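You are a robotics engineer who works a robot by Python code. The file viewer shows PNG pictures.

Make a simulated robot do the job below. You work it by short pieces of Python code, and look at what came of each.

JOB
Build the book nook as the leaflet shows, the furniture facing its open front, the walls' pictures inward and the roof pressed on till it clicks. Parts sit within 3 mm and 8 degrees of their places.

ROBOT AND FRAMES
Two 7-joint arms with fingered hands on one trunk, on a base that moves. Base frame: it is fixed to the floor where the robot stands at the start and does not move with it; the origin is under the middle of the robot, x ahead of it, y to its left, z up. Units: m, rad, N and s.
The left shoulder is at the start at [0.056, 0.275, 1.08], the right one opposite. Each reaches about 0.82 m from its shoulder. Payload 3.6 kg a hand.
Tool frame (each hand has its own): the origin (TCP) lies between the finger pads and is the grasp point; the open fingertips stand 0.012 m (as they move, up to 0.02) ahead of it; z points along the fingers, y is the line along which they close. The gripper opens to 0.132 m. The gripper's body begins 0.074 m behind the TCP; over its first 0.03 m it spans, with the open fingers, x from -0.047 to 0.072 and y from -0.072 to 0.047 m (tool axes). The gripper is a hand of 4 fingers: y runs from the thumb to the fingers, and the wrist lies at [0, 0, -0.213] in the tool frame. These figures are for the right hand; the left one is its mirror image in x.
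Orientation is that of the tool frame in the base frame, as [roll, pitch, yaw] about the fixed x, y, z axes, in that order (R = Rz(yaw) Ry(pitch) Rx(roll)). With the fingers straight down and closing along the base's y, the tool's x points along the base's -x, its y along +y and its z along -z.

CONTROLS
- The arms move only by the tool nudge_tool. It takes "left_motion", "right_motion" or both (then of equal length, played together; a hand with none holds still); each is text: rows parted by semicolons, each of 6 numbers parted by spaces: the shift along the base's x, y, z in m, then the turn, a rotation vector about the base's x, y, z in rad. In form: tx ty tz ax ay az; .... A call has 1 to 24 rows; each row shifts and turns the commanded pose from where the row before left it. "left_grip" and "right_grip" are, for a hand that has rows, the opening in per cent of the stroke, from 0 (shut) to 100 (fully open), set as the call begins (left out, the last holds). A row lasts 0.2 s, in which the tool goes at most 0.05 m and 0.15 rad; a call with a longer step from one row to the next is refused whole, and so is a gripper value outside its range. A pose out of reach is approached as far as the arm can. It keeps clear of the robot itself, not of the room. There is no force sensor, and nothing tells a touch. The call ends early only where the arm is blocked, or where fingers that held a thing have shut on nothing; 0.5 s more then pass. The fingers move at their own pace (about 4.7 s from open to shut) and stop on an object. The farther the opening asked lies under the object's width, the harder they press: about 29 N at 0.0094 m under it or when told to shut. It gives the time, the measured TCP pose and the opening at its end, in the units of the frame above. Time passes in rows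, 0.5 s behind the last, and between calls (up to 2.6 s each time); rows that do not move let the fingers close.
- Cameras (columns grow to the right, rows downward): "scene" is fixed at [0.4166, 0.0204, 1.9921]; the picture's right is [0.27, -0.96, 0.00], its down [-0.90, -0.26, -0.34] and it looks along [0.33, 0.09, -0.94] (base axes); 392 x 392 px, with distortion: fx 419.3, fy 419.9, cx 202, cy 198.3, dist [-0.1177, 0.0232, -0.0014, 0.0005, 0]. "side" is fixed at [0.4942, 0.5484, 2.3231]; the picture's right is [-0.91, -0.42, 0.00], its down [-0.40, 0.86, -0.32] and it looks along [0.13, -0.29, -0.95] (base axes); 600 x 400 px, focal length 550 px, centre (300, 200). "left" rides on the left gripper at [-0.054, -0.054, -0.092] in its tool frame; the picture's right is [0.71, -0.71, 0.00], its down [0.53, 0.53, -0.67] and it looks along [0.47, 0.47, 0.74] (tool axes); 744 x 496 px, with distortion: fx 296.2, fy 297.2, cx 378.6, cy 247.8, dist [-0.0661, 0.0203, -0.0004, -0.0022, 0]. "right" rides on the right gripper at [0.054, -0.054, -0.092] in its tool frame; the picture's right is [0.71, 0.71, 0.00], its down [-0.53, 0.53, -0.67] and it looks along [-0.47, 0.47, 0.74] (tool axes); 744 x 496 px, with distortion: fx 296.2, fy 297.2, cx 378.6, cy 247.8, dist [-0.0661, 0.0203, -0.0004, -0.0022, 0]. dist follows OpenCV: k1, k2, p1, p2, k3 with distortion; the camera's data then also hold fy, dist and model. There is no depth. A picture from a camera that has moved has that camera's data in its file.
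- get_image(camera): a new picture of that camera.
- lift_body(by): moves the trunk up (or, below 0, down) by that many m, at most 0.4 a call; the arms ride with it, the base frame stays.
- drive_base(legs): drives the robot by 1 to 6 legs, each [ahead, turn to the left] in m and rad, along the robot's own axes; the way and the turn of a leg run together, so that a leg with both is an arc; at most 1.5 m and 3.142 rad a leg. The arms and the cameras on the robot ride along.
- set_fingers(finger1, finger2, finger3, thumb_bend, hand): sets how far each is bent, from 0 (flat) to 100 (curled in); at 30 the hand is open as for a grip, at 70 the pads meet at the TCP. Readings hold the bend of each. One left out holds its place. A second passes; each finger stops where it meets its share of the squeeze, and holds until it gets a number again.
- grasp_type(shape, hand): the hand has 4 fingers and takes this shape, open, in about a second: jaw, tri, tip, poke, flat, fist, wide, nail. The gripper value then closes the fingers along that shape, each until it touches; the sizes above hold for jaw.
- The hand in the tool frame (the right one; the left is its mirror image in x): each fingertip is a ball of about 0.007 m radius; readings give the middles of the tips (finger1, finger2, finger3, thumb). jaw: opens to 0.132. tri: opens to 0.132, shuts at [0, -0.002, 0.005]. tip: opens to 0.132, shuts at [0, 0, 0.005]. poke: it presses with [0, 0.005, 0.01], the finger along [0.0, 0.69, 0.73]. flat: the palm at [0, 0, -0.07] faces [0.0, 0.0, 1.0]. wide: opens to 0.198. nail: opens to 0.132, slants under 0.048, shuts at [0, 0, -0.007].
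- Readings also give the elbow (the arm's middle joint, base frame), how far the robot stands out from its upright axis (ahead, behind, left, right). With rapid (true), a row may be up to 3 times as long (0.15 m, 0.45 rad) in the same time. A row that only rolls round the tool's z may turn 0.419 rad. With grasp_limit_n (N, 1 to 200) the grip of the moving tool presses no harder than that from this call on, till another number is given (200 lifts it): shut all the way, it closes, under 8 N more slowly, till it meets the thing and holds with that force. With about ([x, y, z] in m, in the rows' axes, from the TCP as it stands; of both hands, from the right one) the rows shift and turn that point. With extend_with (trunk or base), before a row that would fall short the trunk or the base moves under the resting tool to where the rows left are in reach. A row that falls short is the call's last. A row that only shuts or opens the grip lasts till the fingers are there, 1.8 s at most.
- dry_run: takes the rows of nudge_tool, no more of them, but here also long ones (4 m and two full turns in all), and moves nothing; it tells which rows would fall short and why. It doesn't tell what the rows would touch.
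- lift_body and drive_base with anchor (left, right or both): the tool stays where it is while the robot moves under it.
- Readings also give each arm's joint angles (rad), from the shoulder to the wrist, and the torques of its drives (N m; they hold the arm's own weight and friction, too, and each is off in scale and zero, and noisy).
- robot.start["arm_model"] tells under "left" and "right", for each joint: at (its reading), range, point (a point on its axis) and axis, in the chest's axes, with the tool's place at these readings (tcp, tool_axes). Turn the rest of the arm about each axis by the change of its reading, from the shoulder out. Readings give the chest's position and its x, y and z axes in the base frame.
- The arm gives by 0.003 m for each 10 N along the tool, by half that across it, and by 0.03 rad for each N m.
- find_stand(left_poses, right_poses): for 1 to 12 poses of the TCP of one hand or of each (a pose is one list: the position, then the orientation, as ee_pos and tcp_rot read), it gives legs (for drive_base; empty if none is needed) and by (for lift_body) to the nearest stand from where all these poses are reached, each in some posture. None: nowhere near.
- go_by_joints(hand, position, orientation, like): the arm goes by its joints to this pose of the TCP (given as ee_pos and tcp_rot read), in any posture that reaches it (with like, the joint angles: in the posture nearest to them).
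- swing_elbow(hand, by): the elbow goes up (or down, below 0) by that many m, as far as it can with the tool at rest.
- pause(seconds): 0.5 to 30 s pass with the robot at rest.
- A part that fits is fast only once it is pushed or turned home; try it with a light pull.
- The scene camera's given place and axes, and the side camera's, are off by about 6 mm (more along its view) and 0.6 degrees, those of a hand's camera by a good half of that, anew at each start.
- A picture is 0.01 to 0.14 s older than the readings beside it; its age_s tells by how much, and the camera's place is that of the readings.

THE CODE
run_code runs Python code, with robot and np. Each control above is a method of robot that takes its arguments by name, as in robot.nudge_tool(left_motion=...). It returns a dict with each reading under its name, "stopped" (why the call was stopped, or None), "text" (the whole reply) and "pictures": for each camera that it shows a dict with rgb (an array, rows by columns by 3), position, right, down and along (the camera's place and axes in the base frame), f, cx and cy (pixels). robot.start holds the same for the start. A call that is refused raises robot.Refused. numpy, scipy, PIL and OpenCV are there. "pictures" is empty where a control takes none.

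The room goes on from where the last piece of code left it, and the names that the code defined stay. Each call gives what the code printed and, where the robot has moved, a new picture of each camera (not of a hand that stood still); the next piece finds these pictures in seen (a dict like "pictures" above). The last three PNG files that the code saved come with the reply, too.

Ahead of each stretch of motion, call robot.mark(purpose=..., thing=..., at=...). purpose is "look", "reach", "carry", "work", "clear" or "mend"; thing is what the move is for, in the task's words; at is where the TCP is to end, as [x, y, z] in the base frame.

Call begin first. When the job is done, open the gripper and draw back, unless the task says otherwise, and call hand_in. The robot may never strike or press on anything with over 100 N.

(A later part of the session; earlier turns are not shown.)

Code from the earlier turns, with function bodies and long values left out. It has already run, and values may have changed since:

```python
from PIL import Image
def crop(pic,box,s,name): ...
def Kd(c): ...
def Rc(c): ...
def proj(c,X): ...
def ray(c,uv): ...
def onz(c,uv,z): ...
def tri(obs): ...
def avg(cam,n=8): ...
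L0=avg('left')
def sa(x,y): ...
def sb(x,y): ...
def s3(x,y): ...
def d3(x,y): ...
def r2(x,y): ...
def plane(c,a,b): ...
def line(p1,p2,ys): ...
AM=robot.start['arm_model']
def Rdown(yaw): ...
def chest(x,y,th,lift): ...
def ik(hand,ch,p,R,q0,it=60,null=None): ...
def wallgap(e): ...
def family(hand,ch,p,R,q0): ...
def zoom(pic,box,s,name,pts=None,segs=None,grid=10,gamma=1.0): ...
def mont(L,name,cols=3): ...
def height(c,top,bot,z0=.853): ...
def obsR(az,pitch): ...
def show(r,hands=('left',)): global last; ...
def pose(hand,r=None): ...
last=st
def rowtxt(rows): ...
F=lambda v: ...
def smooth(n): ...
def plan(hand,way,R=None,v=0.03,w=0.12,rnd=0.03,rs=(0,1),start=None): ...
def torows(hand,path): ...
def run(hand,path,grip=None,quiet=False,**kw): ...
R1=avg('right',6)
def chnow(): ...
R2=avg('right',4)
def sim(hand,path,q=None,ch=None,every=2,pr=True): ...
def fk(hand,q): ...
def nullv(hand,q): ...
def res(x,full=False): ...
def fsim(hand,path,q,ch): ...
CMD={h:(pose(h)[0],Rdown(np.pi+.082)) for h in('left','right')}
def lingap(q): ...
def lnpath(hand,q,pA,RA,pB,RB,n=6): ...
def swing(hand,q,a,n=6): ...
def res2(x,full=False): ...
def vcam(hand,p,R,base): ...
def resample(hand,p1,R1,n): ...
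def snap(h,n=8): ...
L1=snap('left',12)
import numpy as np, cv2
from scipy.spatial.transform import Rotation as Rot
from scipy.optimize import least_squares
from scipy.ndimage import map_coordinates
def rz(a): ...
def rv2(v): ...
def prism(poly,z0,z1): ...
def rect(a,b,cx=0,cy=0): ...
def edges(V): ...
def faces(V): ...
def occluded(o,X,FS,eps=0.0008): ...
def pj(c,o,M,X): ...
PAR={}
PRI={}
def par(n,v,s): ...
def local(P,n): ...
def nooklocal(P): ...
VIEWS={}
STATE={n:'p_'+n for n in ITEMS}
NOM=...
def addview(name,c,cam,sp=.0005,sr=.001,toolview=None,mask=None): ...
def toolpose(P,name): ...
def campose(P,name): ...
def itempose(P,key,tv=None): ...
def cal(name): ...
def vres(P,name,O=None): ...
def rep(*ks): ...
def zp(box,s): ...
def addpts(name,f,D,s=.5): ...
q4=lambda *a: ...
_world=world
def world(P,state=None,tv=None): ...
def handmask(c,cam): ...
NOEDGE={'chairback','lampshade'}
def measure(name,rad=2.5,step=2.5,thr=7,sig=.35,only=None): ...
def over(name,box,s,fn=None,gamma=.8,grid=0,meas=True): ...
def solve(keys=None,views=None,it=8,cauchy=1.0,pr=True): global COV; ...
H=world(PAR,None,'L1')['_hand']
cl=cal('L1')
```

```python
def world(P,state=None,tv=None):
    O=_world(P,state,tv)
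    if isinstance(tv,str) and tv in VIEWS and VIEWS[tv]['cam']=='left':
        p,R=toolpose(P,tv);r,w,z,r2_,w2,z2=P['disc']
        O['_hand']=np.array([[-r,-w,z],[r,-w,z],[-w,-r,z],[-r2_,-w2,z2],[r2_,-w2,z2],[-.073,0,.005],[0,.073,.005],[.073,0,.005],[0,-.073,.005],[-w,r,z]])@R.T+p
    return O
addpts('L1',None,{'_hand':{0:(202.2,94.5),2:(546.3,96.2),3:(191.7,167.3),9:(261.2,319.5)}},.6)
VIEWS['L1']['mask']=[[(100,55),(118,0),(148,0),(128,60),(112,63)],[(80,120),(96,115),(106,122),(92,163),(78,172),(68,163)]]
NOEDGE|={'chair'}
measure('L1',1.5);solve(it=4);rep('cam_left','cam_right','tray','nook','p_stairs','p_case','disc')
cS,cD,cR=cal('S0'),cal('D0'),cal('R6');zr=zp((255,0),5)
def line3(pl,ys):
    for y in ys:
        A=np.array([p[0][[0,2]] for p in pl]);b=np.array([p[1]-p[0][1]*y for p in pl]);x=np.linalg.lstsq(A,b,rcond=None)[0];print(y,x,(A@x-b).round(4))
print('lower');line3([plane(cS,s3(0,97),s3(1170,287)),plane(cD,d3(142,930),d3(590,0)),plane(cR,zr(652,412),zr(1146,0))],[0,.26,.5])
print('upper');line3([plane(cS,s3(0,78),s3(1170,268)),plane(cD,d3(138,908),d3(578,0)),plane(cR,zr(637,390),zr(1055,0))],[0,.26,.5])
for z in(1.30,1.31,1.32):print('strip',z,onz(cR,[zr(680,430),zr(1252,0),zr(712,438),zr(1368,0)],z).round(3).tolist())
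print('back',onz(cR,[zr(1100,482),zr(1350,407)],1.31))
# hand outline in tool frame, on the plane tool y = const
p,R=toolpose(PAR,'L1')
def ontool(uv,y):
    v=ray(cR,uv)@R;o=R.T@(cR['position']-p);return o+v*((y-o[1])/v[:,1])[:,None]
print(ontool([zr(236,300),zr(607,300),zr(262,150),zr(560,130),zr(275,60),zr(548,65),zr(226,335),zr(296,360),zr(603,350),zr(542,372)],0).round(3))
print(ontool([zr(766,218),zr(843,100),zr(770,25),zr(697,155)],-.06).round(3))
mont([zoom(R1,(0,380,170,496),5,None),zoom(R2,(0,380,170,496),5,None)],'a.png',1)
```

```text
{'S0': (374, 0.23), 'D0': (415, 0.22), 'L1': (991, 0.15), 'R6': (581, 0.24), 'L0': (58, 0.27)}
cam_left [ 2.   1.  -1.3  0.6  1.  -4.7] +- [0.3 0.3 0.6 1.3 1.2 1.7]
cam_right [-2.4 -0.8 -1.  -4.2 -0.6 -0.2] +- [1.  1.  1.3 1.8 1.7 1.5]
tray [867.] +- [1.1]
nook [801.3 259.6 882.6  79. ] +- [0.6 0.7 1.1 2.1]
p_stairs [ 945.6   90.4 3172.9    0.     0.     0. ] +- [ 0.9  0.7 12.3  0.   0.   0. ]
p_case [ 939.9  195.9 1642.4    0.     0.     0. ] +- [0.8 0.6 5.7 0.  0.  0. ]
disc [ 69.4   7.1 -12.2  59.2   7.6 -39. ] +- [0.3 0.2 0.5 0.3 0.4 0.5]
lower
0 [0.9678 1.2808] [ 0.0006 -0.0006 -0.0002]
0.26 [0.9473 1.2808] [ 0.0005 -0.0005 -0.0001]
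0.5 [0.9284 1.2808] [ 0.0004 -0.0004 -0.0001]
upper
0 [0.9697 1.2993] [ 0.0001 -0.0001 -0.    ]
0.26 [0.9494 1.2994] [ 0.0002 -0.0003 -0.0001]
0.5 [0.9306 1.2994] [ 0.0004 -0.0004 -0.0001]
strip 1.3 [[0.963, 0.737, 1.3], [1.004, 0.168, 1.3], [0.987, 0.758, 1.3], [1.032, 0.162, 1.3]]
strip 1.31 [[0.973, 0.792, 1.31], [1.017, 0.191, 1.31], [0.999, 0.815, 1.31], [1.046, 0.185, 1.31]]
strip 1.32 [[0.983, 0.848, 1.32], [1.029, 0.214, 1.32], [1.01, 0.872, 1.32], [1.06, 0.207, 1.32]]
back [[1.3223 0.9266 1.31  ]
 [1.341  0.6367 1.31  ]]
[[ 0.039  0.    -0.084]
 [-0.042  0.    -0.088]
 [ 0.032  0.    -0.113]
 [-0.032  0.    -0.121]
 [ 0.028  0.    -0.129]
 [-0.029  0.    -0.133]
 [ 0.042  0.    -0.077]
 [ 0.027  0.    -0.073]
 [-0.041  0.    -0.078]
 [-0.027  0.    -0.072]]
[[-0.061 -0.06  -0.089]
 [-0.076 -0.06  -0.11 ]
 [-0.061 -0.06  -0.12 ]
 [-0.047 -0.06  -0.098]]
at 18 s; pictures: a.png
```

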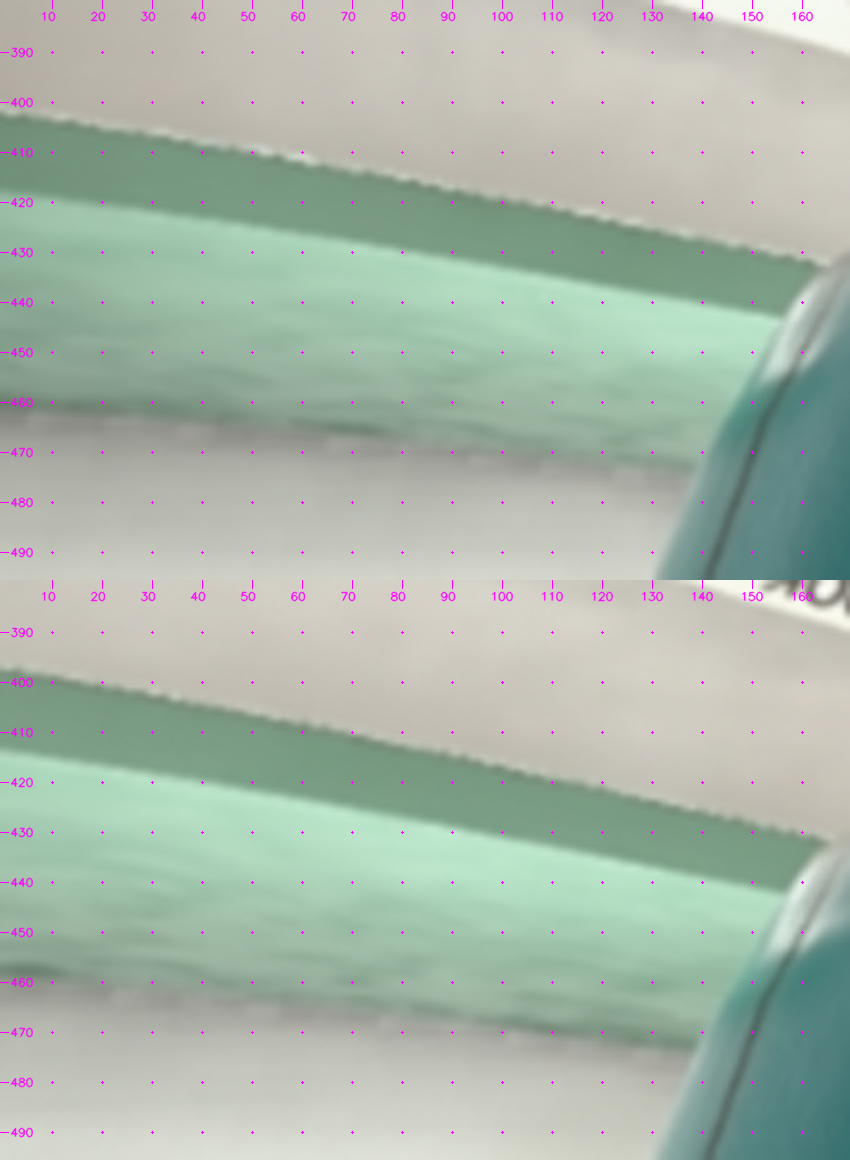

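```python
def N2W(u,v,z=None):
    N=PAR['nook'];p=N[:3]+rz(N[3])@[u,v,0]
    if z is not None: p[2]=z
    return p
def W2N(p): N=PAR['nook'];return (np.array(p)-N[:3])@rz(N[3])
def obstacles(skip=()):
    N=PAR['nook'];Rn=rz(N[3]);B={}
    def add(k,V,p,R): lo,hi=V.min(0),V.max(0);B[k]=(p+R@((lo+hi)/2),R,(hi-lo)/2)
    for k,V in nooklocal(PAR).items():
        if k[:2]!='mk': add(k,V,N[:3],Rn)
    add('floor',prism(rect(.178,.124),-.016,0),N[:3],Rn);add('table',prism(rect(.66,1.1,.19,-.1),-.05,PAR['tray'][0]-N[2]),N[:3],Rn)
    add('shelf',prism(rect(.34,1.4,.145+.17,0),1.280-N[2],1.301-N[2]),N[:3],Rn);add('strip',prism(rect(.03,1.2,.18,0),1.273-N[2],1.29-N[2]),N[:3],Rn)
    add('wallL',prism(rect(2,.1,0,.435+.05),-1,1),N[:3],Rn)
    for n,key in STATE.items():
        if key and key[0]!='h':
            p,R=itempose(PAR,key)
            if n=='stairs':
                a,b,h=PAR['d_stairs']
                for i in range(4): add('stairs%d'%i,prism(rect(a/4,b,-a/2+a*(i+.5)/4),0,h*(i+1)/4),p,R)
            else:
                for k,V in local(PAR,n).items(): add(k,V,p,R)
    for n in('pink','green','blue'):
        p,R=itempose(PAR,'p_'+n);add('holder_'+n,prism(rect(.024,.07),0,HOLDH),p,rz(PAR['p_'+n][2]))
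    return {k:v for k,v in B.items() if not any(k.startswith(s) for s in skip)}
HOLDH=.02
def handcloud(op):
    op=np.ones(2)*op;G={};L=[]
    for dv,o in(([1,0],op[0]),([-1,0],op[0]),([0,1],op[1]),([0,-1],op[1])):
        r=o/2+.007;k=(r-.007)/.066;zt=.005+.02*k*(1-k)
        J=np.array([[.036,-.076],[.033+k*.0262,-.034-.005*k],[r+.011*(1-k)-.0036*k,zt-.015],[r,zt]])
        for a,b in zip(J[:-1],J[1:]): L+=[np.r_[np.array(dv)*e[0],e[1],.0075 if e[1]>-.005 else .009] for e in np.linspace(a,b,6)]
    G['finger']=np.array(L);an=np.arange(32)*np.pi/16
    G['body']=np.array([[r*np.cos(a),r*np.sin(a),z,0] for z,r in((-.073,.02),(-.073,.035),(-.074,.046),(-.085,.047),(-.095,.047),(-.105,.047),(-.115,.045),(-.13,.038),(-.145,.038),(-.16,.038),(-.175,.038)) for a in an])
    G['camera']=np.array([[-.061,-.061,-.104,.019]]+[[-t,-t,-.108,.008] for t in np.linspace(.025,.055,6)])
    return G
def boxd(X,B):
    q=np.abs((X[:,:3]-B[0])@B[1])-B[2];return (np.linalg.norm(np.maximum(q,0),axis=1)+np.minimum(q.max(1),0)-X[:,3]).min()
WR,WH=.041,.04
def check(path,op,skip=(),held=None,hskip=(),q=None,thr=.02,sub=3,start=None):
    o=sim('left',path,q=q,pr=False)
    if o is None: print('IK FAIL');return None
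    B=obstacles(skip);G=handcloud(op);best={};prev=start or CMD['left'];qprev=np.array(last['left_joint angles']) if q is None else q;Cc,c0=chnow()
    if held:
        p_,R_=itempose(PAR,held[1],(np.zeros(3),np.eye(3)));G['HELD']=np.array([np.r_[R_@x+p_,0] for V in local(PAR,held[0]).values() for i,j in edges(V) for x in np.linspace(V[i],V[j],max(2,int(np.linalg.norm(V[i]-V[j])/.005)))])
    for i,((p1,R1_),(q1,_)) in enumerate(zip(path,o)):
        rv=Rot.from_matrix(R1_@prev[1].T).as_rotvec()
        for s in np.arange(1,sub+1)/sub:
            p=prev[0]+(p1-prev[0])*s;R=rv2(rv*s)@prev[1];W={k:np.c_[X[:,:3]@R.T+p,X[:,3]] for k,X in G.items()}
            _,_,pts,axs=fk('left',qprev+(q1-qprev)*s);pts=pts@Cc.T+c0;a6=Cc@axs[5];w=p-.213*R[:,2];e1=R[:,2];e2=np.cross(a6,e1)
            W['wrist']=np.array([np.r_[w+a6*h+(WR-.005)*(np.cos(a)*e1+np.sin(a)*e2),.005] for h in np.linspace(-WH+.005,WH-.005,5) for a in np.arange(24)*np.pi/12])
            fa=(pts[3]-w)/np.linalg.norm(pts[3]-w)
            W['forearm']=np.array([np.r_[w+fa*t,.04 if t<.17 else .052] for t in np.linspace(.03,.27,13)]);W['elbow']=np.array([np.r_[pts[3],.07]])
            for k,X in W.items():
                for b in B:
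                    if k=='HELD' and any(b.startswith(x) for x in hskip): continue
                    dd=boxd(X,B[b])
                    if dd<best.get((k,b),(9,))[0]: best[k,b]=(dd,i)
        prev=(p1,R1_);qprev=q1
    Q=np.array([x[0] for x in o]);print(len(path),'rows; q end',Q[-1].round(2),'max|q|',np.abs(Q).max(0).round(2),'elbow',o[-1][1][3].round(3))
    print('   ',[(k,b,round(float(v[0])*1e3,1),v[1]) for (k,b),v in sorted(best.items(),key=lambda x:x[1][0]) if v[0]<thr])
    return Q[-1]
CMD['left']=toolpose(PAR,'L1');print(CMD['left'])
ps,Rs=itempose(PAR,'p_stairs');gs=ps+Rs@[PAR['d_stairs'][0]/4,0,0];Rg=Rdown(PAR['p_stairs'][2]);print(gs)
path=plan('left',[[.85,.09,1.02],[gs[0],gs[1],.965]],Rg,v=.02)
check(path,.132);check(path,.05,thr=.04)
cl=cal('L1');print('holder',height(cl,(90.3,128.2),(103.2,122.8),PAR['tray'][0]),height(cl,(112.6,60),(127,55.5),PAR['tray'][0]))
```

```text
(array([0.7964, 0.1349, 1.1307]), array([[-0.9973, -0.074 , -0.0023],
       [-0.074 ,  0.9973,  0.0006],
       [ 0.0023,  0.0008, -1.    ]]))
[0.9345 0.0901 0.867 ]
14 rows; q end [ 1.56  0.4  -1.44  1.34 -1.53  1.41 -0.38] max|q| [1.77 0.74 1.44 1.97 1.53 1.59 0.38] elbow [0.795 0.34  1.222]
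    [('finger', 'pink', -4.5, 13), ('finger', 'case', 15.0, 12)]
14 rows; q end [ 1.56  0.4  -1.44  1.34 -1.53  1.41 -0.38] max|q| [1.77 0.74 1.44 1.97 1.53 1.59 0.38] elbow [0.795 0.34  1.222]
    [('finger', 'pink', 23.5, 13), ('finger', 'stairs3', 30.7, 13), ('body', 'pink', 32.4, 13)]
holder (array([0.9781, 0.4151, 0.867 ]), array([0.9789, 0.4148, 0.8872])) (array([0.9854, 0.3184, 0.867 ]), array([0.985 , 0.3186, 0.8896]))
at 18 s; pictures: none, as the robot has not moved
```

```python
robot.mark(purpose='reach',thing='stairs',at=F([gs[0],gs[1],0.91]))
run('left',path,grip=34)
NV=[1]
def look(right=True,n=6,fit=True,extra=()):
    NV[0]+=1;ln='L%d'%NV[0];c=snap('left',n);addview(ln,c,'left');print(ln,'tool-cmd mm',((VIEWS[ln]['tp']-CMD['left'][0])*1e3).round(1))
    rn=None
    if right:
        rn='Q%d'%NV[0];c=snap('right',n);addview(rn,c,'right',toolview=ln)
    return ln,rn
ln,rn=look()
over(ln,(0,0,744,400),2,'a.png');over(rn,(270,20,590,385),3,'b.png');
```

```text
stopped: None t 21.7
  left ee_pos [0.9334, 0.0893, 0.9629]
  left tcp_rot [3.137, 0.0, -3.112]
  left width 0.0454
  left bend [57.0, 57.0, 57.0, 57.0]
  left fingertips [[-0.0284, -0.0002, 0.0052], [0.0002, 0.0291, 0.0043], [0.0287, -0.0003, 0.0051], [0.0006, -0.0287, 0.005]]
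  left joint angles [1.559, 0.394, -1.431, 1.349, -1.534, 1.417, -0.37]
  left elbow [0.7939, 0.3366, 1.2239]
  base [0.4591, 0.034, 0.081] out [0.549, 0.26, 0.355, 0.429] chest [0.466, 0.0348, 1.2045] [0.9966, 0.0816, -0.0139]
  err mm [-1.1 -0.8 -2.1] deg [ 0.26  0.01 -0.1 ]
L2 tool-cmd mm [-1.  -0.6 -1.8]
at 22 s; pictures: scene, left, side, a.png, b.png
```

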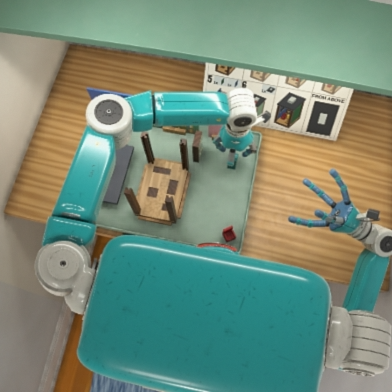

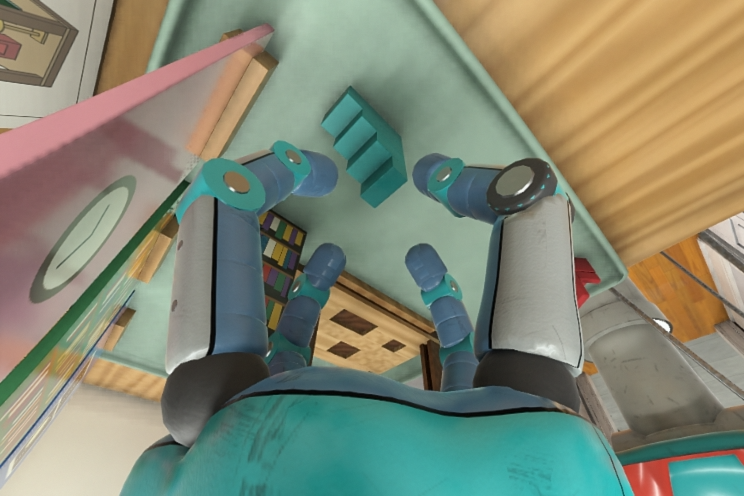

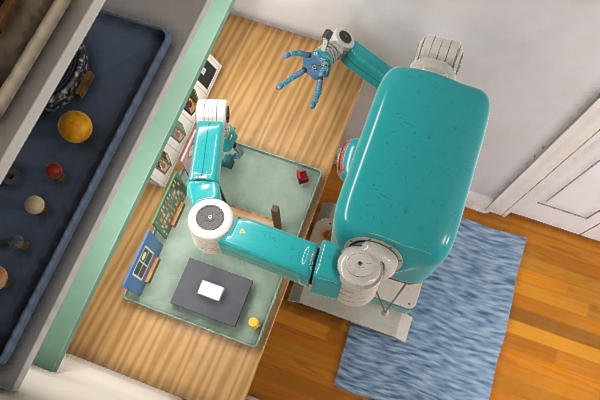

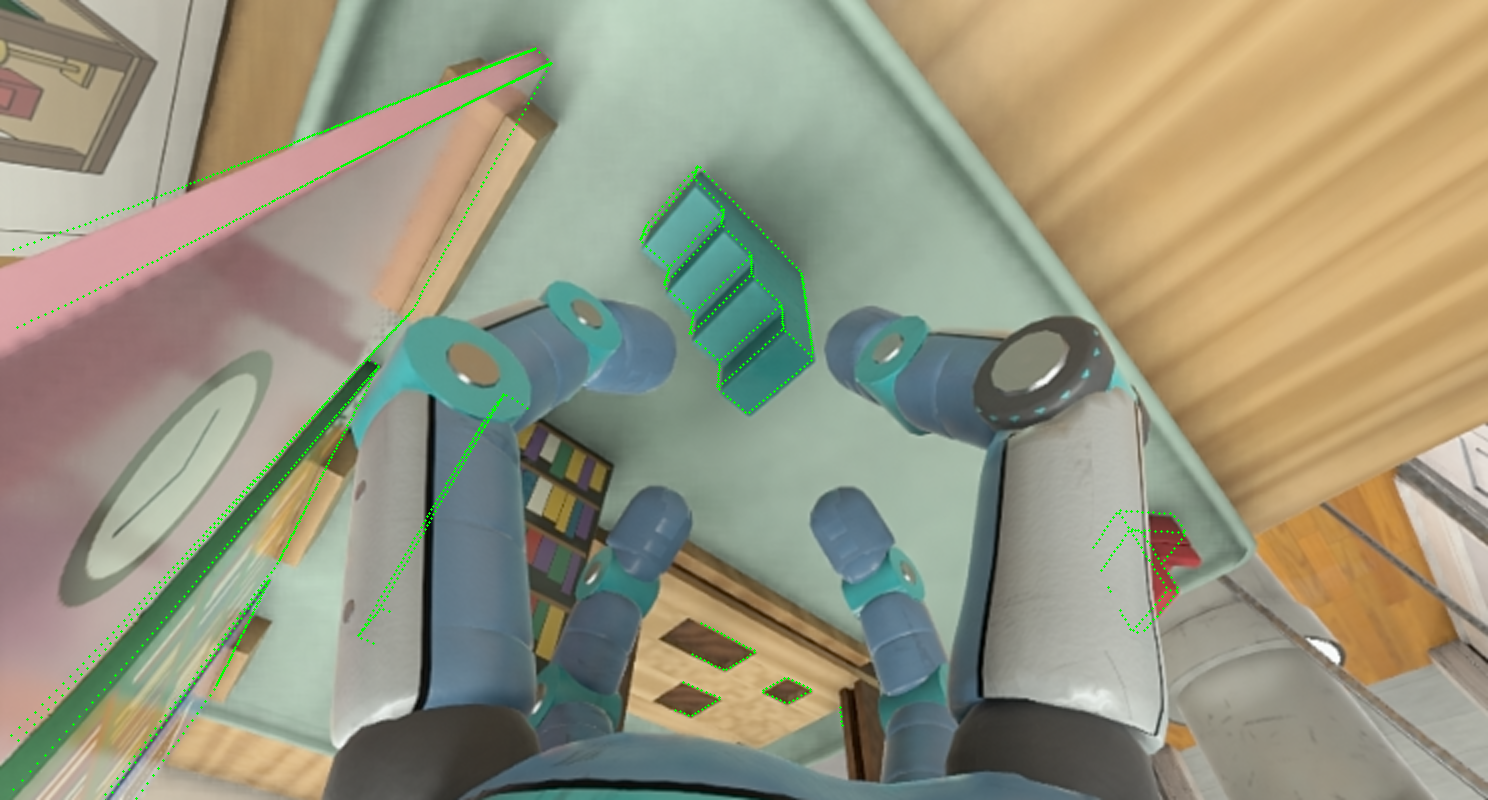

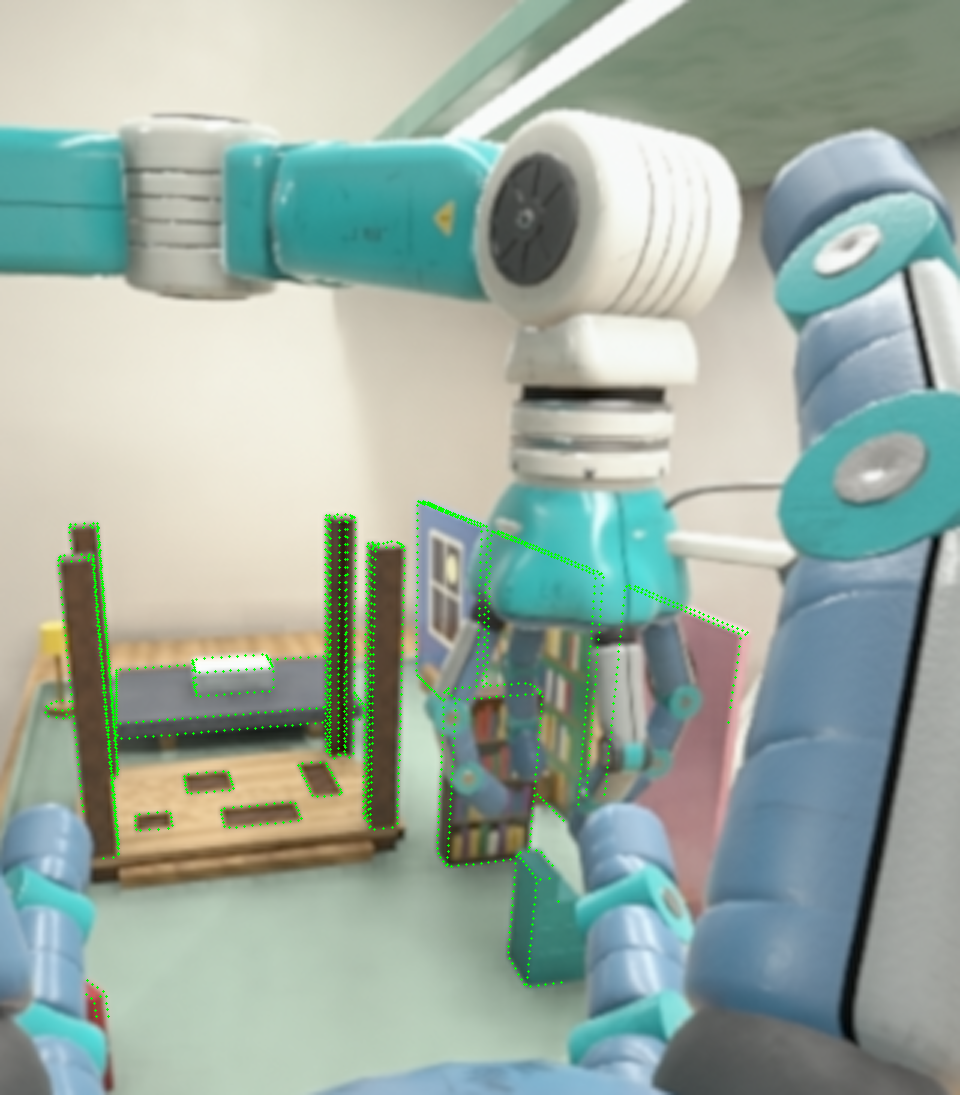

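```python
def intool(name,uv,axis,val):
    c=cal(name);p,R=toolpose(PAR,VIEWS[name]['toolview']);v=ray(c,uv)@R;o=R.T@(c['position']-p);return o+v*((val-o[axis])/v[:,axis])[:,None]
print(intool('L2',[(237,181.7)],1,-.0076),intool('L2',[(293.8,156.5)],1,-.0071),intool('L2',[(443.6,173.5),(297.3,286)],0,-.0071))
zq=zp((270,20),3);cq=cal('Q2');p,R=toolpose(PAR,'L2');w=p-.213*R[:,2];Cc,c0=chnow();a6=Cc@fk('left',last['left_joint angles'])[3][5]
for uv in[zq(620,116),zq(690,126),zq(580,111)]:
    v=ray(cq,uv)[0];n=np.cross(v,a6);n/=np.linalg.norm(n);print('wrist r',n@(w-cq['position']))
v=ray(cq,zq(526,218))[0];x=np.linalg.lstsq(np.c_[v,-a6],w-cq['position'],rcond=None)[0];print('half len',x,cq['position']+v*x[0]-w-a6*x[1])
print(intool('Q2',[zq(478,610),zq(684,610),zq(450,718),zq(683,702),zq(512,440),zq(672,440),zq(507,375),zq(697,375)],1,0))
zoom(VIEWS['Q2']['c'],(400,170,530,310),7,'a.png');
```

```text
[[-0.051  -0.0076 -0.0345]] [[-0.0422 -0.0071 -0.0077]] [[-0.0071 -0.0367 -0.0108]
 [-0.0071  0.0411 -0.0085]]
wrist r 0.03410357300841338
wrist r 0.03596314504569922
wrist r 0.03298100649017367
half len [ 0.3337 -0.0369] [ 0.     -0.      0.0002]
[[ 0.0395  0.     -0.0763]
 [-0.0498  0.     -0.0726]
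 [ 0.0488  0.     -0.0319]
 [-0.0552  0.     -0.0321]
 [ 0.0298  0.     -0.1404]
 [-0.0355  0.     -0.1404]
 [ 0.0332  0.     -0.1633]
 [-0.043   0.     -0.1643]]
at 22 s; pictures: a.png
```

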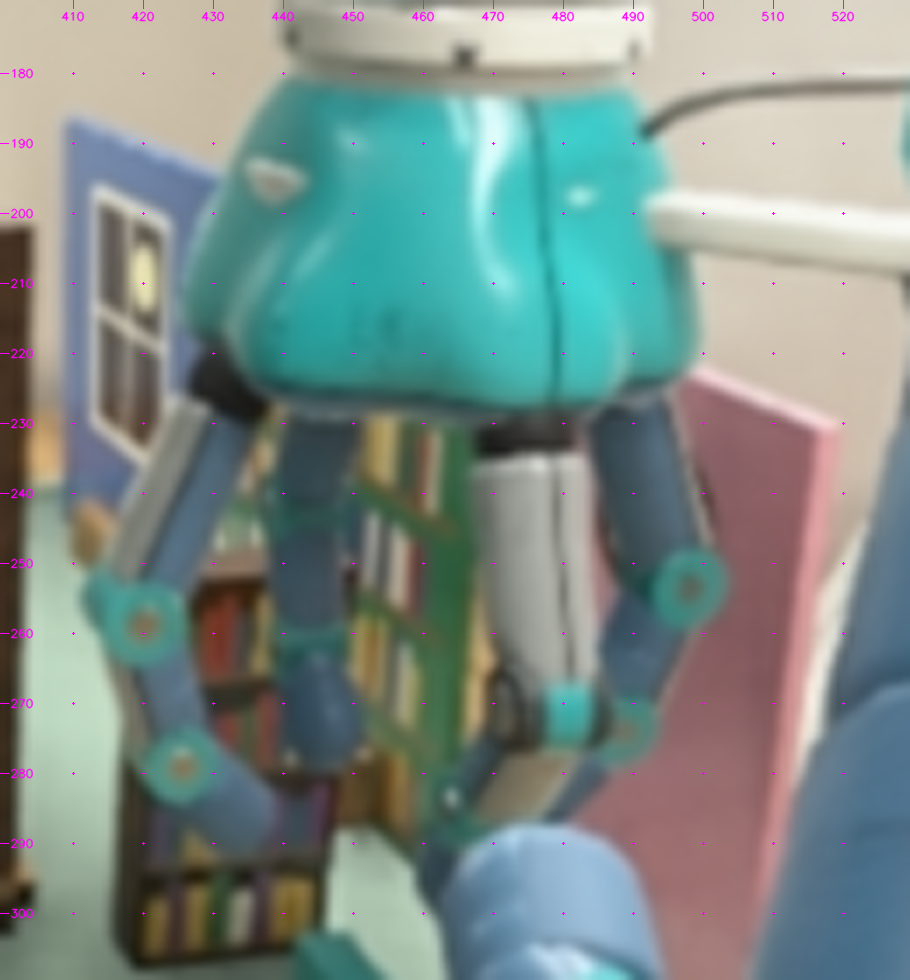

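```python
WR,WH=.037,.039
def fjoints(r,zt=.005):
    X=[.007,.029,.05,.073]
    return np.array([[.036,-.076],[np.interp(r,X,[.04,.051,.058,.0592]),np.interp(r,X,[-.032,-.0345,-.038,-.039])],[np.interp(r,X,[.02,.042,.057,.0694]),np.interp(r,X,[-.008,-.008,-.011,-.012])],[r,zt]])
_hc=handcloud
def handcloud(op):
    G=_hc(op);op=np.ones(2)*op;L=[]
    for dv,o in(([1,0],op[0]),([-1,0],op[0]),([0,1],op[1]),([0,-1],op[1])):
        J=fjoints(o/2+.007)
        for a,b in zip(J[:-1],J[1:]): L+=[np.r_[np.array(dv)*e[0],e[1],.0075 if e[1]>-.02 else .009] for e in np.linspace(a,b,6)]
    G['finger']=np.array(L);return G
SPH=np.random.default_rng(1).normal(size=(200,3));SPH/=np.linalg.norm(SPH,axis=1)[:,None]
def caps(tips,cam):
    dirs=[[1 if cam=='right' else -1,0],[0,1],[-1 if cam=='right' else 1,0],[0,-1]];L=[]
    for tip,dv in zip(tips,dirs):
        J=fjoints(tip[:2]@dv,tip[2]);J=[np.r_[np.array(dv)*e[0],e[1]] for e in J]
        L+=[(J[0],J[1],.012),(J[1],J[2],.0105),(J[2],J[3],.009)]
    return L
def handmask(c,cam):
    m=np.zeros(c['rgb'].shape[:2],np.uint8)
    def draw(L,t,M):
        for a,b,r in L:
            X=np.vstack([a+SPH*r,b+SPH*r]);Y=(X-t)@M.T;X=X[(Y[:,2]>.005)&(np.hypot(Y[:,0],Y[:,1])<2.5*Y[:,2])]
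            if len(X)>3: cv2.fillConvexPoly(m,cv2.convexHull(np.clip(pj(c,t,M,X),-3000,3000).astype(np.int32)),1)
    if cam in NOM:
        cv2.fillPoly(m,[np.array([(110,496),(150,420),(155,375),(260,340),(290,360),(460,365),(490,345),(600,380),(600,430),(660,496)],np.int32)],1)
        draw(caps(c['tips'],cam),NOM[cam][0]+PAR['cam_'+cam][:3],NOM[cam][1])
    if 'other' in c:
        (p,R),tips,el=c['other'];A=np.array
        L=caps(tips,'left')+[(A([0,0,-.11]),A([0,0,-.213]),.052),(A([-.03,-.03,-.105]),A([-.061,-.061,-.104]),.02),(A([-.03,0,-.085]),A([.03,0,-.085]),.02),(A([0,-.03,-.085]),A([0,.03,-.085]),.02)]
        draw([(p+R@a,p+R@b,r) for a,b,r in L]+[(p-.213*R[:,2],A(el),.055),(A(el),A([.48,.31,1.23]),.065)],c['position'],Rc(c))
    return m
def other(): return (pose('left'),np.array(last['left_fingertips']),last['left_elbow'])
def look(right=True,n=6):
    NV[0]+=1;ln='L%d'%NV[0];c=snap('left',n);addview(ln,c,'left');print(ln,'tool-cmd mm',((VIEWS[ln]['tp']-CMD['left'][0])*1e3).round(1))
    rn=None
    if right:
        rn='Q%d'%NV[0];c=snap('right',n);c['other']=other();addview(rn,c,'right',toolview=ln)
    return ln,rn
VIEWS['Q2']['c']['other']=other()
par('d_hold',[.0245,.06,.02],.003)
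for n in('pink','green','blue'): par('hold_'+n,PAR['p_'+n][:3],np.array([.002,.003,.01]))
_w2=world
def world(P,state=None,tv=None):
    O=_w2(P,state,tv);a,b,h=P['d_hold']
    for n in('pink','green','blue'):
        x=P['hold_'+n];O['holder_'+n]=prism(rect(a,b),0,h)@rz(x[2]).T+[x[0],x[1],P['tray'][0]]
    return O
PAR['p_pink'][5]=-.025
for rad in(4,2,1.5):
    for n in('L2','Q2'): measure(n,rad if n=='L2' else 1.5)
    solve(it=2,pr=rad<2)
rep('cam_left','tray','nook','p_stairs','d_stairs','p_pink','d_wall','d_hold','v_L1','v_L2')
over('L2',(200,0,500,380),3,'a.png');
```

```text
{'S0': (374, 0.24), 'D0': (415, 0.22), 'L1': (991, 0.17), 'R6': (581, 0.25), 'L0': (58, 0.28), 'L2': (1144, 0.21), 'Q2': (361, 0.24)}
cam_left [ 2.   1.1 -1.2  0.3  1.2 -4.9] +- [0.2 0.3 0.5 1.  1.  1.5]
tray [867.7] +- [0.7]
nook [801.  259.5 883.1  79. ] +- [0.5 0.5 0.7 1.8]
p_stairs [ 944.5   91.2 3192.8    0.     0.     0. ] +- [0.4 0.4 3.1 0.  0.  0. ]
d_stairs [43.5 23.9 55.6] +- [0.2 0.1 0.2]
p_pink [1011.6  136.2   74.2    0.     0.   -25.3] +- [0.5 0.5 4.6 0.  0.  1.2]
d_wall [  4.8  94.2 146.4 157.6] +- [0.  0.6 0.5 0.5]
d_hold [24.1 60.6 21.5] +- [2.1 2.5 0.4]
v_L1 [-0.3 -0.1  0.2  0.2  0.2 -0.8] +- [0.4 0.4 0.4 0.8 0.8 0.7]
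v_L2 [ 0.3  0.1 -0.1 -0.1 -0.1  1. ] +- [0.4 0.4 0.4 0.9 0.8 0.7]
at 22 s; pictures: a.png
```

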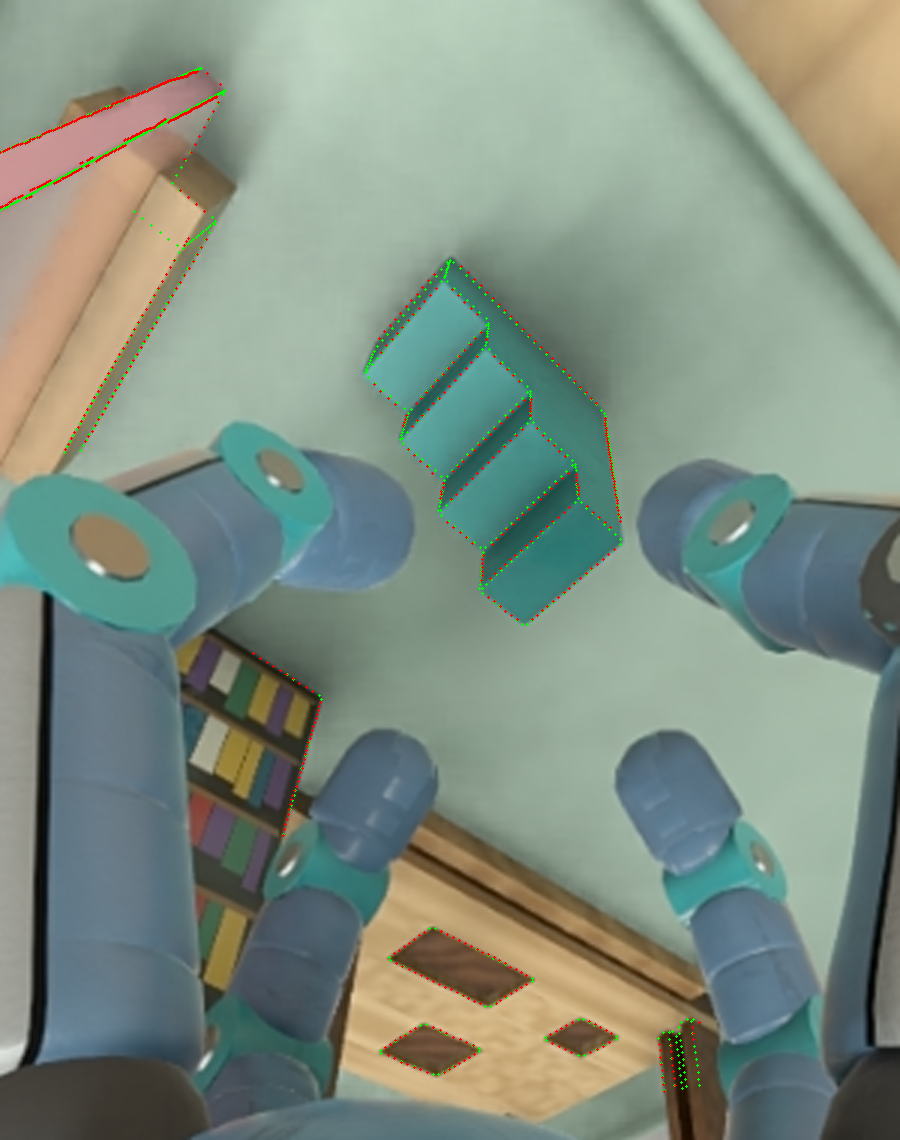

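```python
PAR['d_hold'][1]=.07;PRI['d_hold'][0][1]=.07
CMD['left']=toolpose(PAR,'L2')
ps,Rs=itempose(PAR,'p_stairs');gs=ps+Rs@[PAR['d_stairs'][0]/4,0,.0435];Rg=Rdown(PAR['p_stairs'][2]);print(gs)
path=plan('left',[gs],Rg,v=.018);check(path,.045)
def grasp(n,force=10,op=0):
    r=robot.nudge_tool(left_motion='0 0 0 0 0 0',left_grip=op,grasp_limit_n=force);show(r);return r
def setheld(n,tp,key=None,sp=.003,sr=.05):
    key=key or 'h_'+n;p,R=itempose(PAR,STATE[n],tp);Rt=tp[1]@np.diag([1,-1,-1]);pl=Rt.T@(p-tp[0]);Rl=Rt.T@R
    f=lambda x:Rot.from_matrix((rz(x[0])@rv2([x[1],x[2],0])).T@Rl).as_rotvec()
    x=least_squares(f,[np.arctan2(Rl[1,0],Rl[0,0]),0,0]).x
    par(key,[pl[0],pl[1],x[0],pl[2],x[1],x[2]],np.array([sp,sp,sr,sp,sr,sr]));STATE[n]=key
robot.mark(purpose='reach',thing='stairs',at=F(gs))
run('left',path);grasp('stairs',10)
setheld('stairs',CMD['left']);ln,rn=look()
over(ln,(200,60,550,400),3,'a.png');over(rn,(400,220,530,380),6,'b.png');
```

```text
[0.9336 0.0906 0.9112]
4 rows; q end [ 1.48  0.35 -1.48  1.3  -1.59  1.34 -0.37] max|q| [1.54 0.38 1.48 1.34 1.59 1.4  0.37] elbow [0.793 0.335 1.191]
    [('finger', 'stairs1', 5.7, 3), ('finger', 'stairs3', 9.8, 2), ('finger', 'stairs2', 10.0, 3), ('finger', 'pink', 15.3, 0), ('finger', 'stairs0', 17.1, 3)]
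stopped: None t 22.9
  left ee_pos [0.9338, 0.0898, 0.9124]
  left tcp_rot [-3.137, 0.0, -3.092]
  left width 0.0454
  left bend [57.0, 57.0, 57.0, 57.0]
  left fingertips [[-0.0284, -0.0002, 0.0052], [0.0002, 0.0291, 0.0043], [0.0287, -0.0003, 0.0051], [0.0006, -0.0287, 0.005]]
  left joint angles [1.482, 0.358, -1.478, 1.307, -1.593, 1.339, -0.368]
  left elbow [0.7972, 0.3384, 1.1907]
  base [0.4591, 0.034, 0.081] out [0.551, 0.26, 0.354, 0.429] chest [0.4661, 0.0348, 1.2045] [0.9966, 0.0816, -0.014]
  err mm [ 0.2 -0.8  1.2] deg [-0.26 -0.01 -0.09]
stopped: None t 25.2
  left ee_pos [0.934, 0.0903, 0.9127]
  left tcp_rot [-3.137, 0.0, -3.092]
  left width 0.0194
  left bend [66.0, 64.0, 64.0, 64.0]
  left fingertips [[-0.0142, 0.0004, 0.0047], [0.0004, 0.0177, 0.005], [0.0169, -0.0001, 0.0056], [-0.0003, -0.0154, 0.0052]]
  left joint angles [1.482, 0.36, -1.478, 1.309, -1.593, 1.339, -0.368]
  left elbow [0.7961, 0.3369, 1.1926]
  base [0.4591, 0.034, 0.081] out [0.552, 0.26, 0.354, 0.429] chest [0.4661, 0.0349, 1.2045] [0.9966, 0.0816, -0.014]
L3 tool-cmd mm [0.8 0.1 1.4]
at 25 s; pictures: scene, left, side, a.png, b.png
```

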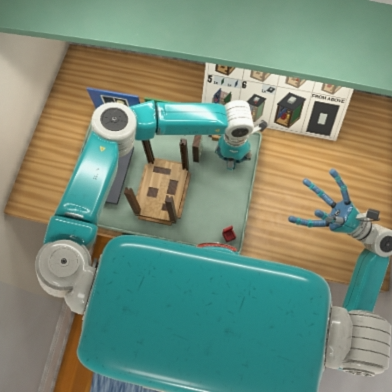

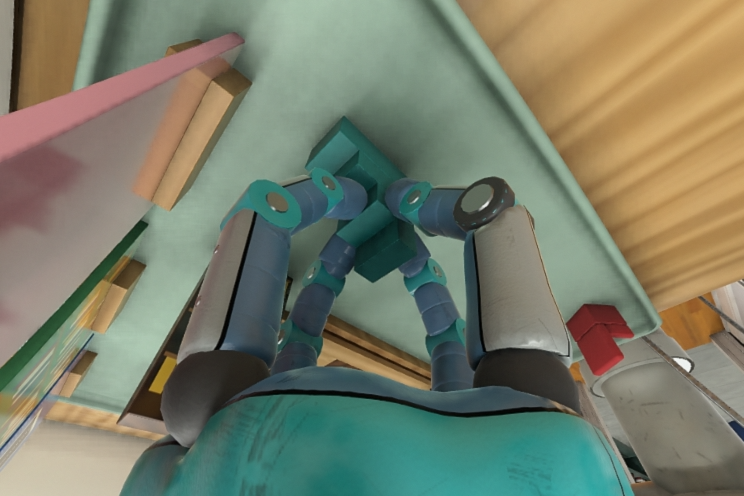

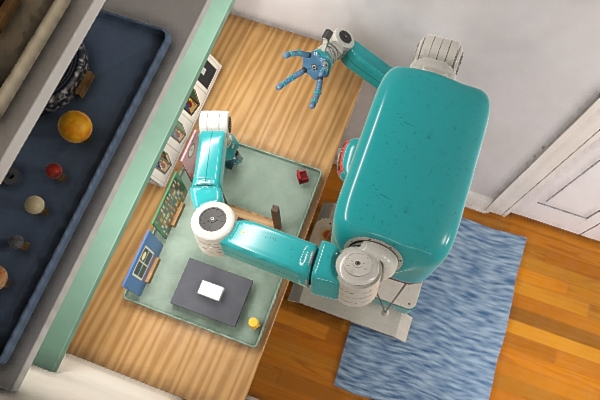

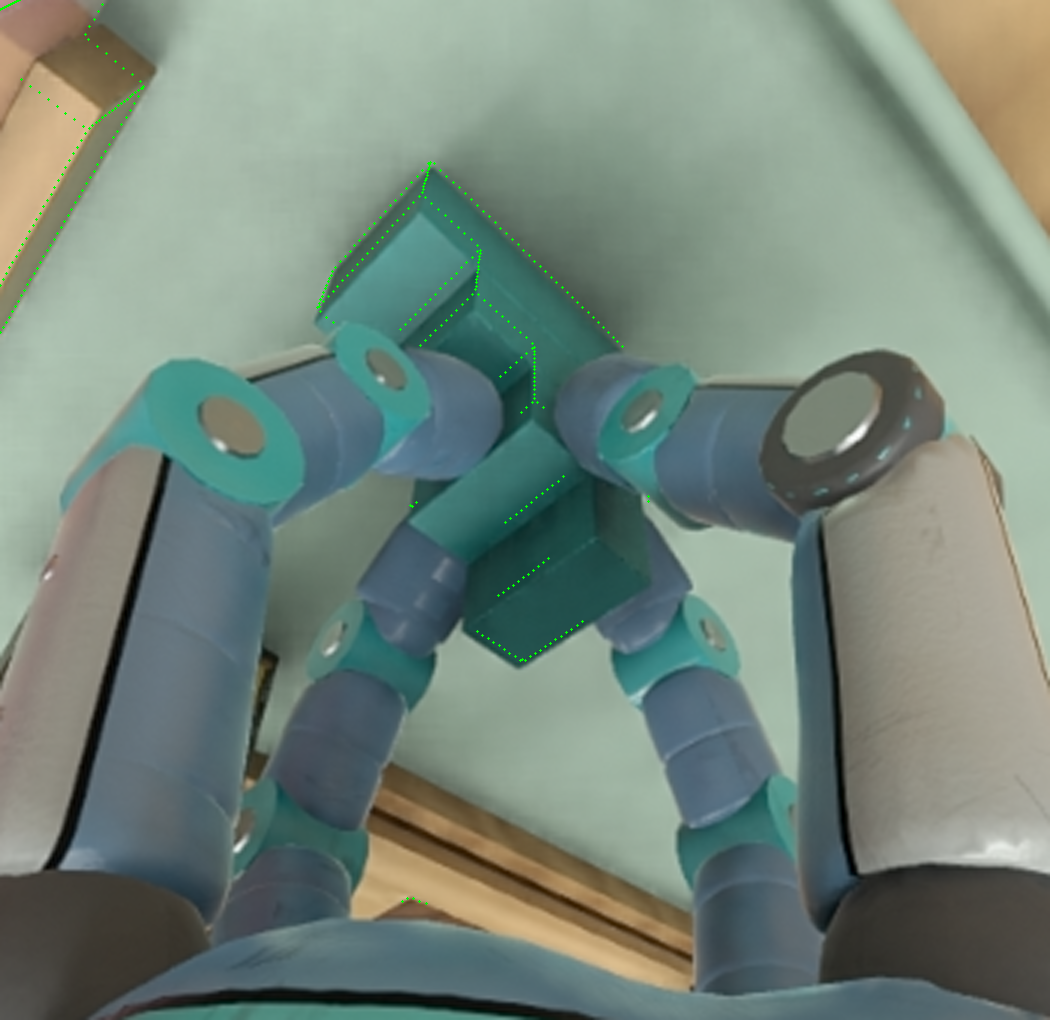

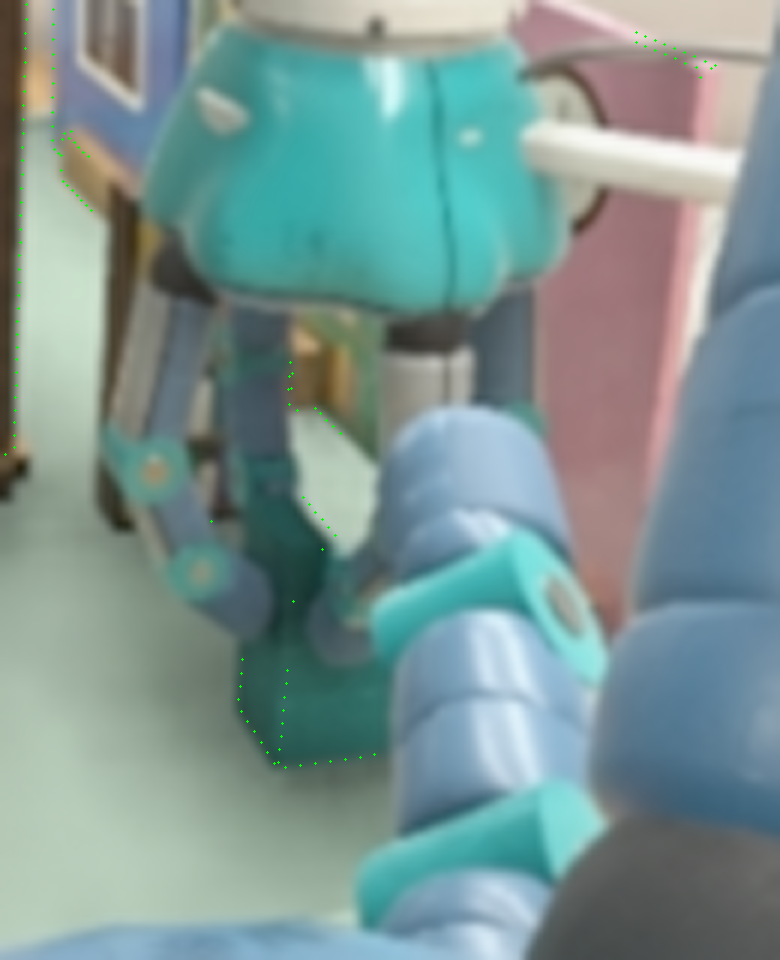

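```python
def fit(ln,rn,keys=(),rads=(4,2.5,1.5),cauchy=1.0):
    vs=[x for x in(ln,rn) if x]
    for rad in rads:
        measure(ln,rad)
        if rn: measure(rn,min(rad,2))
        solve(keys=['v_'+x for x in vs]+list(keys),views=vs,it=3,pr=rad==rads[-1],cauchy=cauchy*(3 if rad>3 else 1))
    rep('v_'+ln,*keys)
def toolfor(key,p,R):
    pl,Rl=itempose(PAR,key,(np.zeros(3),np.eye(3)));Rt=R@Rl.T;return np.array(p)-Rt@pl,Rt
def inN(key,tv=None):
    p,R=itempose(PAR,key,tv);return (W2N(p)*1e3).round(1),np.degrees(Rot.from_matrix(rz(PAR['nook'][3]).T@R).as_rotvec()).round(2)
fit(ln,rn,['h_stairs'],(7,4,2,1.5))
CMD['left']=toolpose(PAR,ln)
Rn=rz(PAR['nook'][3]);pt,Rt=toolfor('h_stairs',N2W(*PAR['mk_stairs'][:2]),Rn);print(pt,Rot.from_matrix(Rt).as_euler('xyz',degrees=True))
def turnvec(Rt,sign):
    rv=Rot.from_matrix(Rt@CMD['left'][1].T).as_rotvec()
    if rv[2]*sign<0: rv=rv*(1-2*np.pi/np.linalg.norm(rv))
    return rv
p0=CMD['left'][0]
path=plan('left',[p0+[0,0,.05],[.84,.085,1.07],pt*[1,1,0]+[-.005,0,1.09],pt+[0,0,.015]],turnvec(Rt,1),v=.03,w=.145,rnd=.05,rs=(.05,.68))
check(path,.02,held=('stairs','h_stairs'));
```

```text
{'L3': (892, 0.3), 'Q3': (297, 0.24)}
v_L3 [ 0.2  0.   0.1  0.7 -1.1 -0.7] +- [0.  0.1 0.2 0.7 0.4 0.2]
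h_stairs [-10.5  -0.9  -5.1 -45.2  67.3  64.7] +- [0.1 0.1 2.5 0.1 3.6 2.8]
[0.8224 0.238  0.9287] [176.1221  -3.6825   4.9437]
37 rows; q end [ 2.17  0.69 -2.44  2.13 -1.35  0.43  3.  ] max|q| [2.17 1.1  2.44 2.19 1.59 1.43 3.  ] elbow [0.734 0.383 1.403]
    [('HELD', 'table', -0.8, 0), ('camera', 'FL', 2.6, 35), ('body', 'BR', 14.9, 36), ('finger', 'BR', 15.0, 36), ('HELD', 'floor', 15.0, 36)]
at 25 s; pictures: none, as the robot has not moved
```

```python
addpts('L3',zp((200,60),3),{'stairs':{11:(431,163),12:(421,212),13:(478,266),2:(315,322),1:(331,272),16:(532,418),6:(411,522),18:(594,541),8:(463,630),9:(520,670),19:(649,588)}},.6)
VIEWS['L3']['E']=None;PAR['h_stairs'][:]=PRI['h_stairs'][0]
solve(keys=['h_stairs'],views=['L3'],cauchy=10);rep('h_stairs')
fit(ln,rn,['h_stairs'],(2,1.5,1.5))
mont([over(ln,(290,100,440,300),5),over(rn,(425,290,485,360),12)],'a.png',2)
pt,Rt=toolfor('h_stairs',N2W(*PAR['mk_stairs'][:2]),Rn);print(pt,Rot.from_matrix(Rt).as_euler('xyz',degrees=True))
AM['left']['range'][6]=[-9,9]
for q,pts in family('left',chnow(),pt,Rt,[1.6,.8,-1.4,2,-1.4,1.2,3]): print(q.round(2),pts[3].round(2))
AM['left']['range'][6]=[-3.00197,3.00197]
```

```text
{'L3': (22, 0.99)}
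h_stairs [-10.3  -1.2  -6.4 -44.7  38.2  42.2] +- [0.2 0.3 7.4 0.4 6.8 6.7]
{'L3': (927, 0.33), 'Q3': (298, 0.25)}
{'L3': (928, 0.34), 'Q3': (298, 0.25)}
v_L3 [ 0.2  0.   0.1  0.6 -1.1 -0.9] +- [0.  0.1 0.2 0.7 0.4 0.2]
h_stairs [-10.5  -1.   -5.  -45.1  64.5  64.5] +- [0.  0.1 2.4 0.1 3.3 2.7]
[0.8224 0.238  0.9287] [176.2794  -3.6743   4.9328]
[ 2.19  0.59 -2.52  2.11 -1.32  0.32  3.01] [0.74 0.35 1.4 ]
[ 2.13  0.66 -2.44  2.12 -1.42  0.41  3.07] [0.74 0.38 1.39]
[ 2.06  0.74 -2.34  2.12 -1.5   0.52  3.1 ] [0.74 0.41 1.38]
[ 1.97  0.81 -2.24  2.12 -1.56  0.64  3.11] [0.74 0.43 1.36]
[ 1.88  0.87 -2.12  2.13 -1.6   0.75  3.1 ] [0.74 0.45 1.34]
[ 1.78  0.91 -2.    2.13 -1.64  0.85  3.1 ] [0.74 0.47 1.31]
[ 1.68  0.95 -1.87  2.13 -1.68  0.96  3.09] [0.74 0.49 1.29]
[ 1.57  0.97 -1.74  2.13 -1.71  1.06  3.07] [0.73 0.5  1.27]
[ 1.46  0.98 -1.61  2.13 -1.74  1.15  3.05] [0.73 0.51 1.24]
[ 1.35  0.98 -1.48  2.13 -1.78  1.25  3.03] [0.72 0.52 1.22]
[ 1.24  0.96 -1.35  2.13 -1.81  1.35  3.01] [0.72 0.52 1.19]
[ 1.14  0.94 -1.22  2.13 -1.85  1.44  2.99] [0.71 0.52 1.16]
[ 1.03  0.9  -1.1   2.13 -1.89  1.54  2.95] [0.7  0.52 1.13]
[ 0.94  0.85 -0.98  2.12 -1.93  1.64  2.92] [0.7  0.52 1.11]
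[ 0.85  0.78 -0.87  2.12 -1.99  1.75  2.88] [0.69 0.51 1.08]
[ 0.77  0.71 -0.76  2.12 -2.05  1.85  2.82] [0.68 0.49 1.05]
[ 0.7   0.63 -0.67  2.11 -2.12  1.95  2.76] [0.67 0.48 1.03]
at 25 s; pictures: a.png
```

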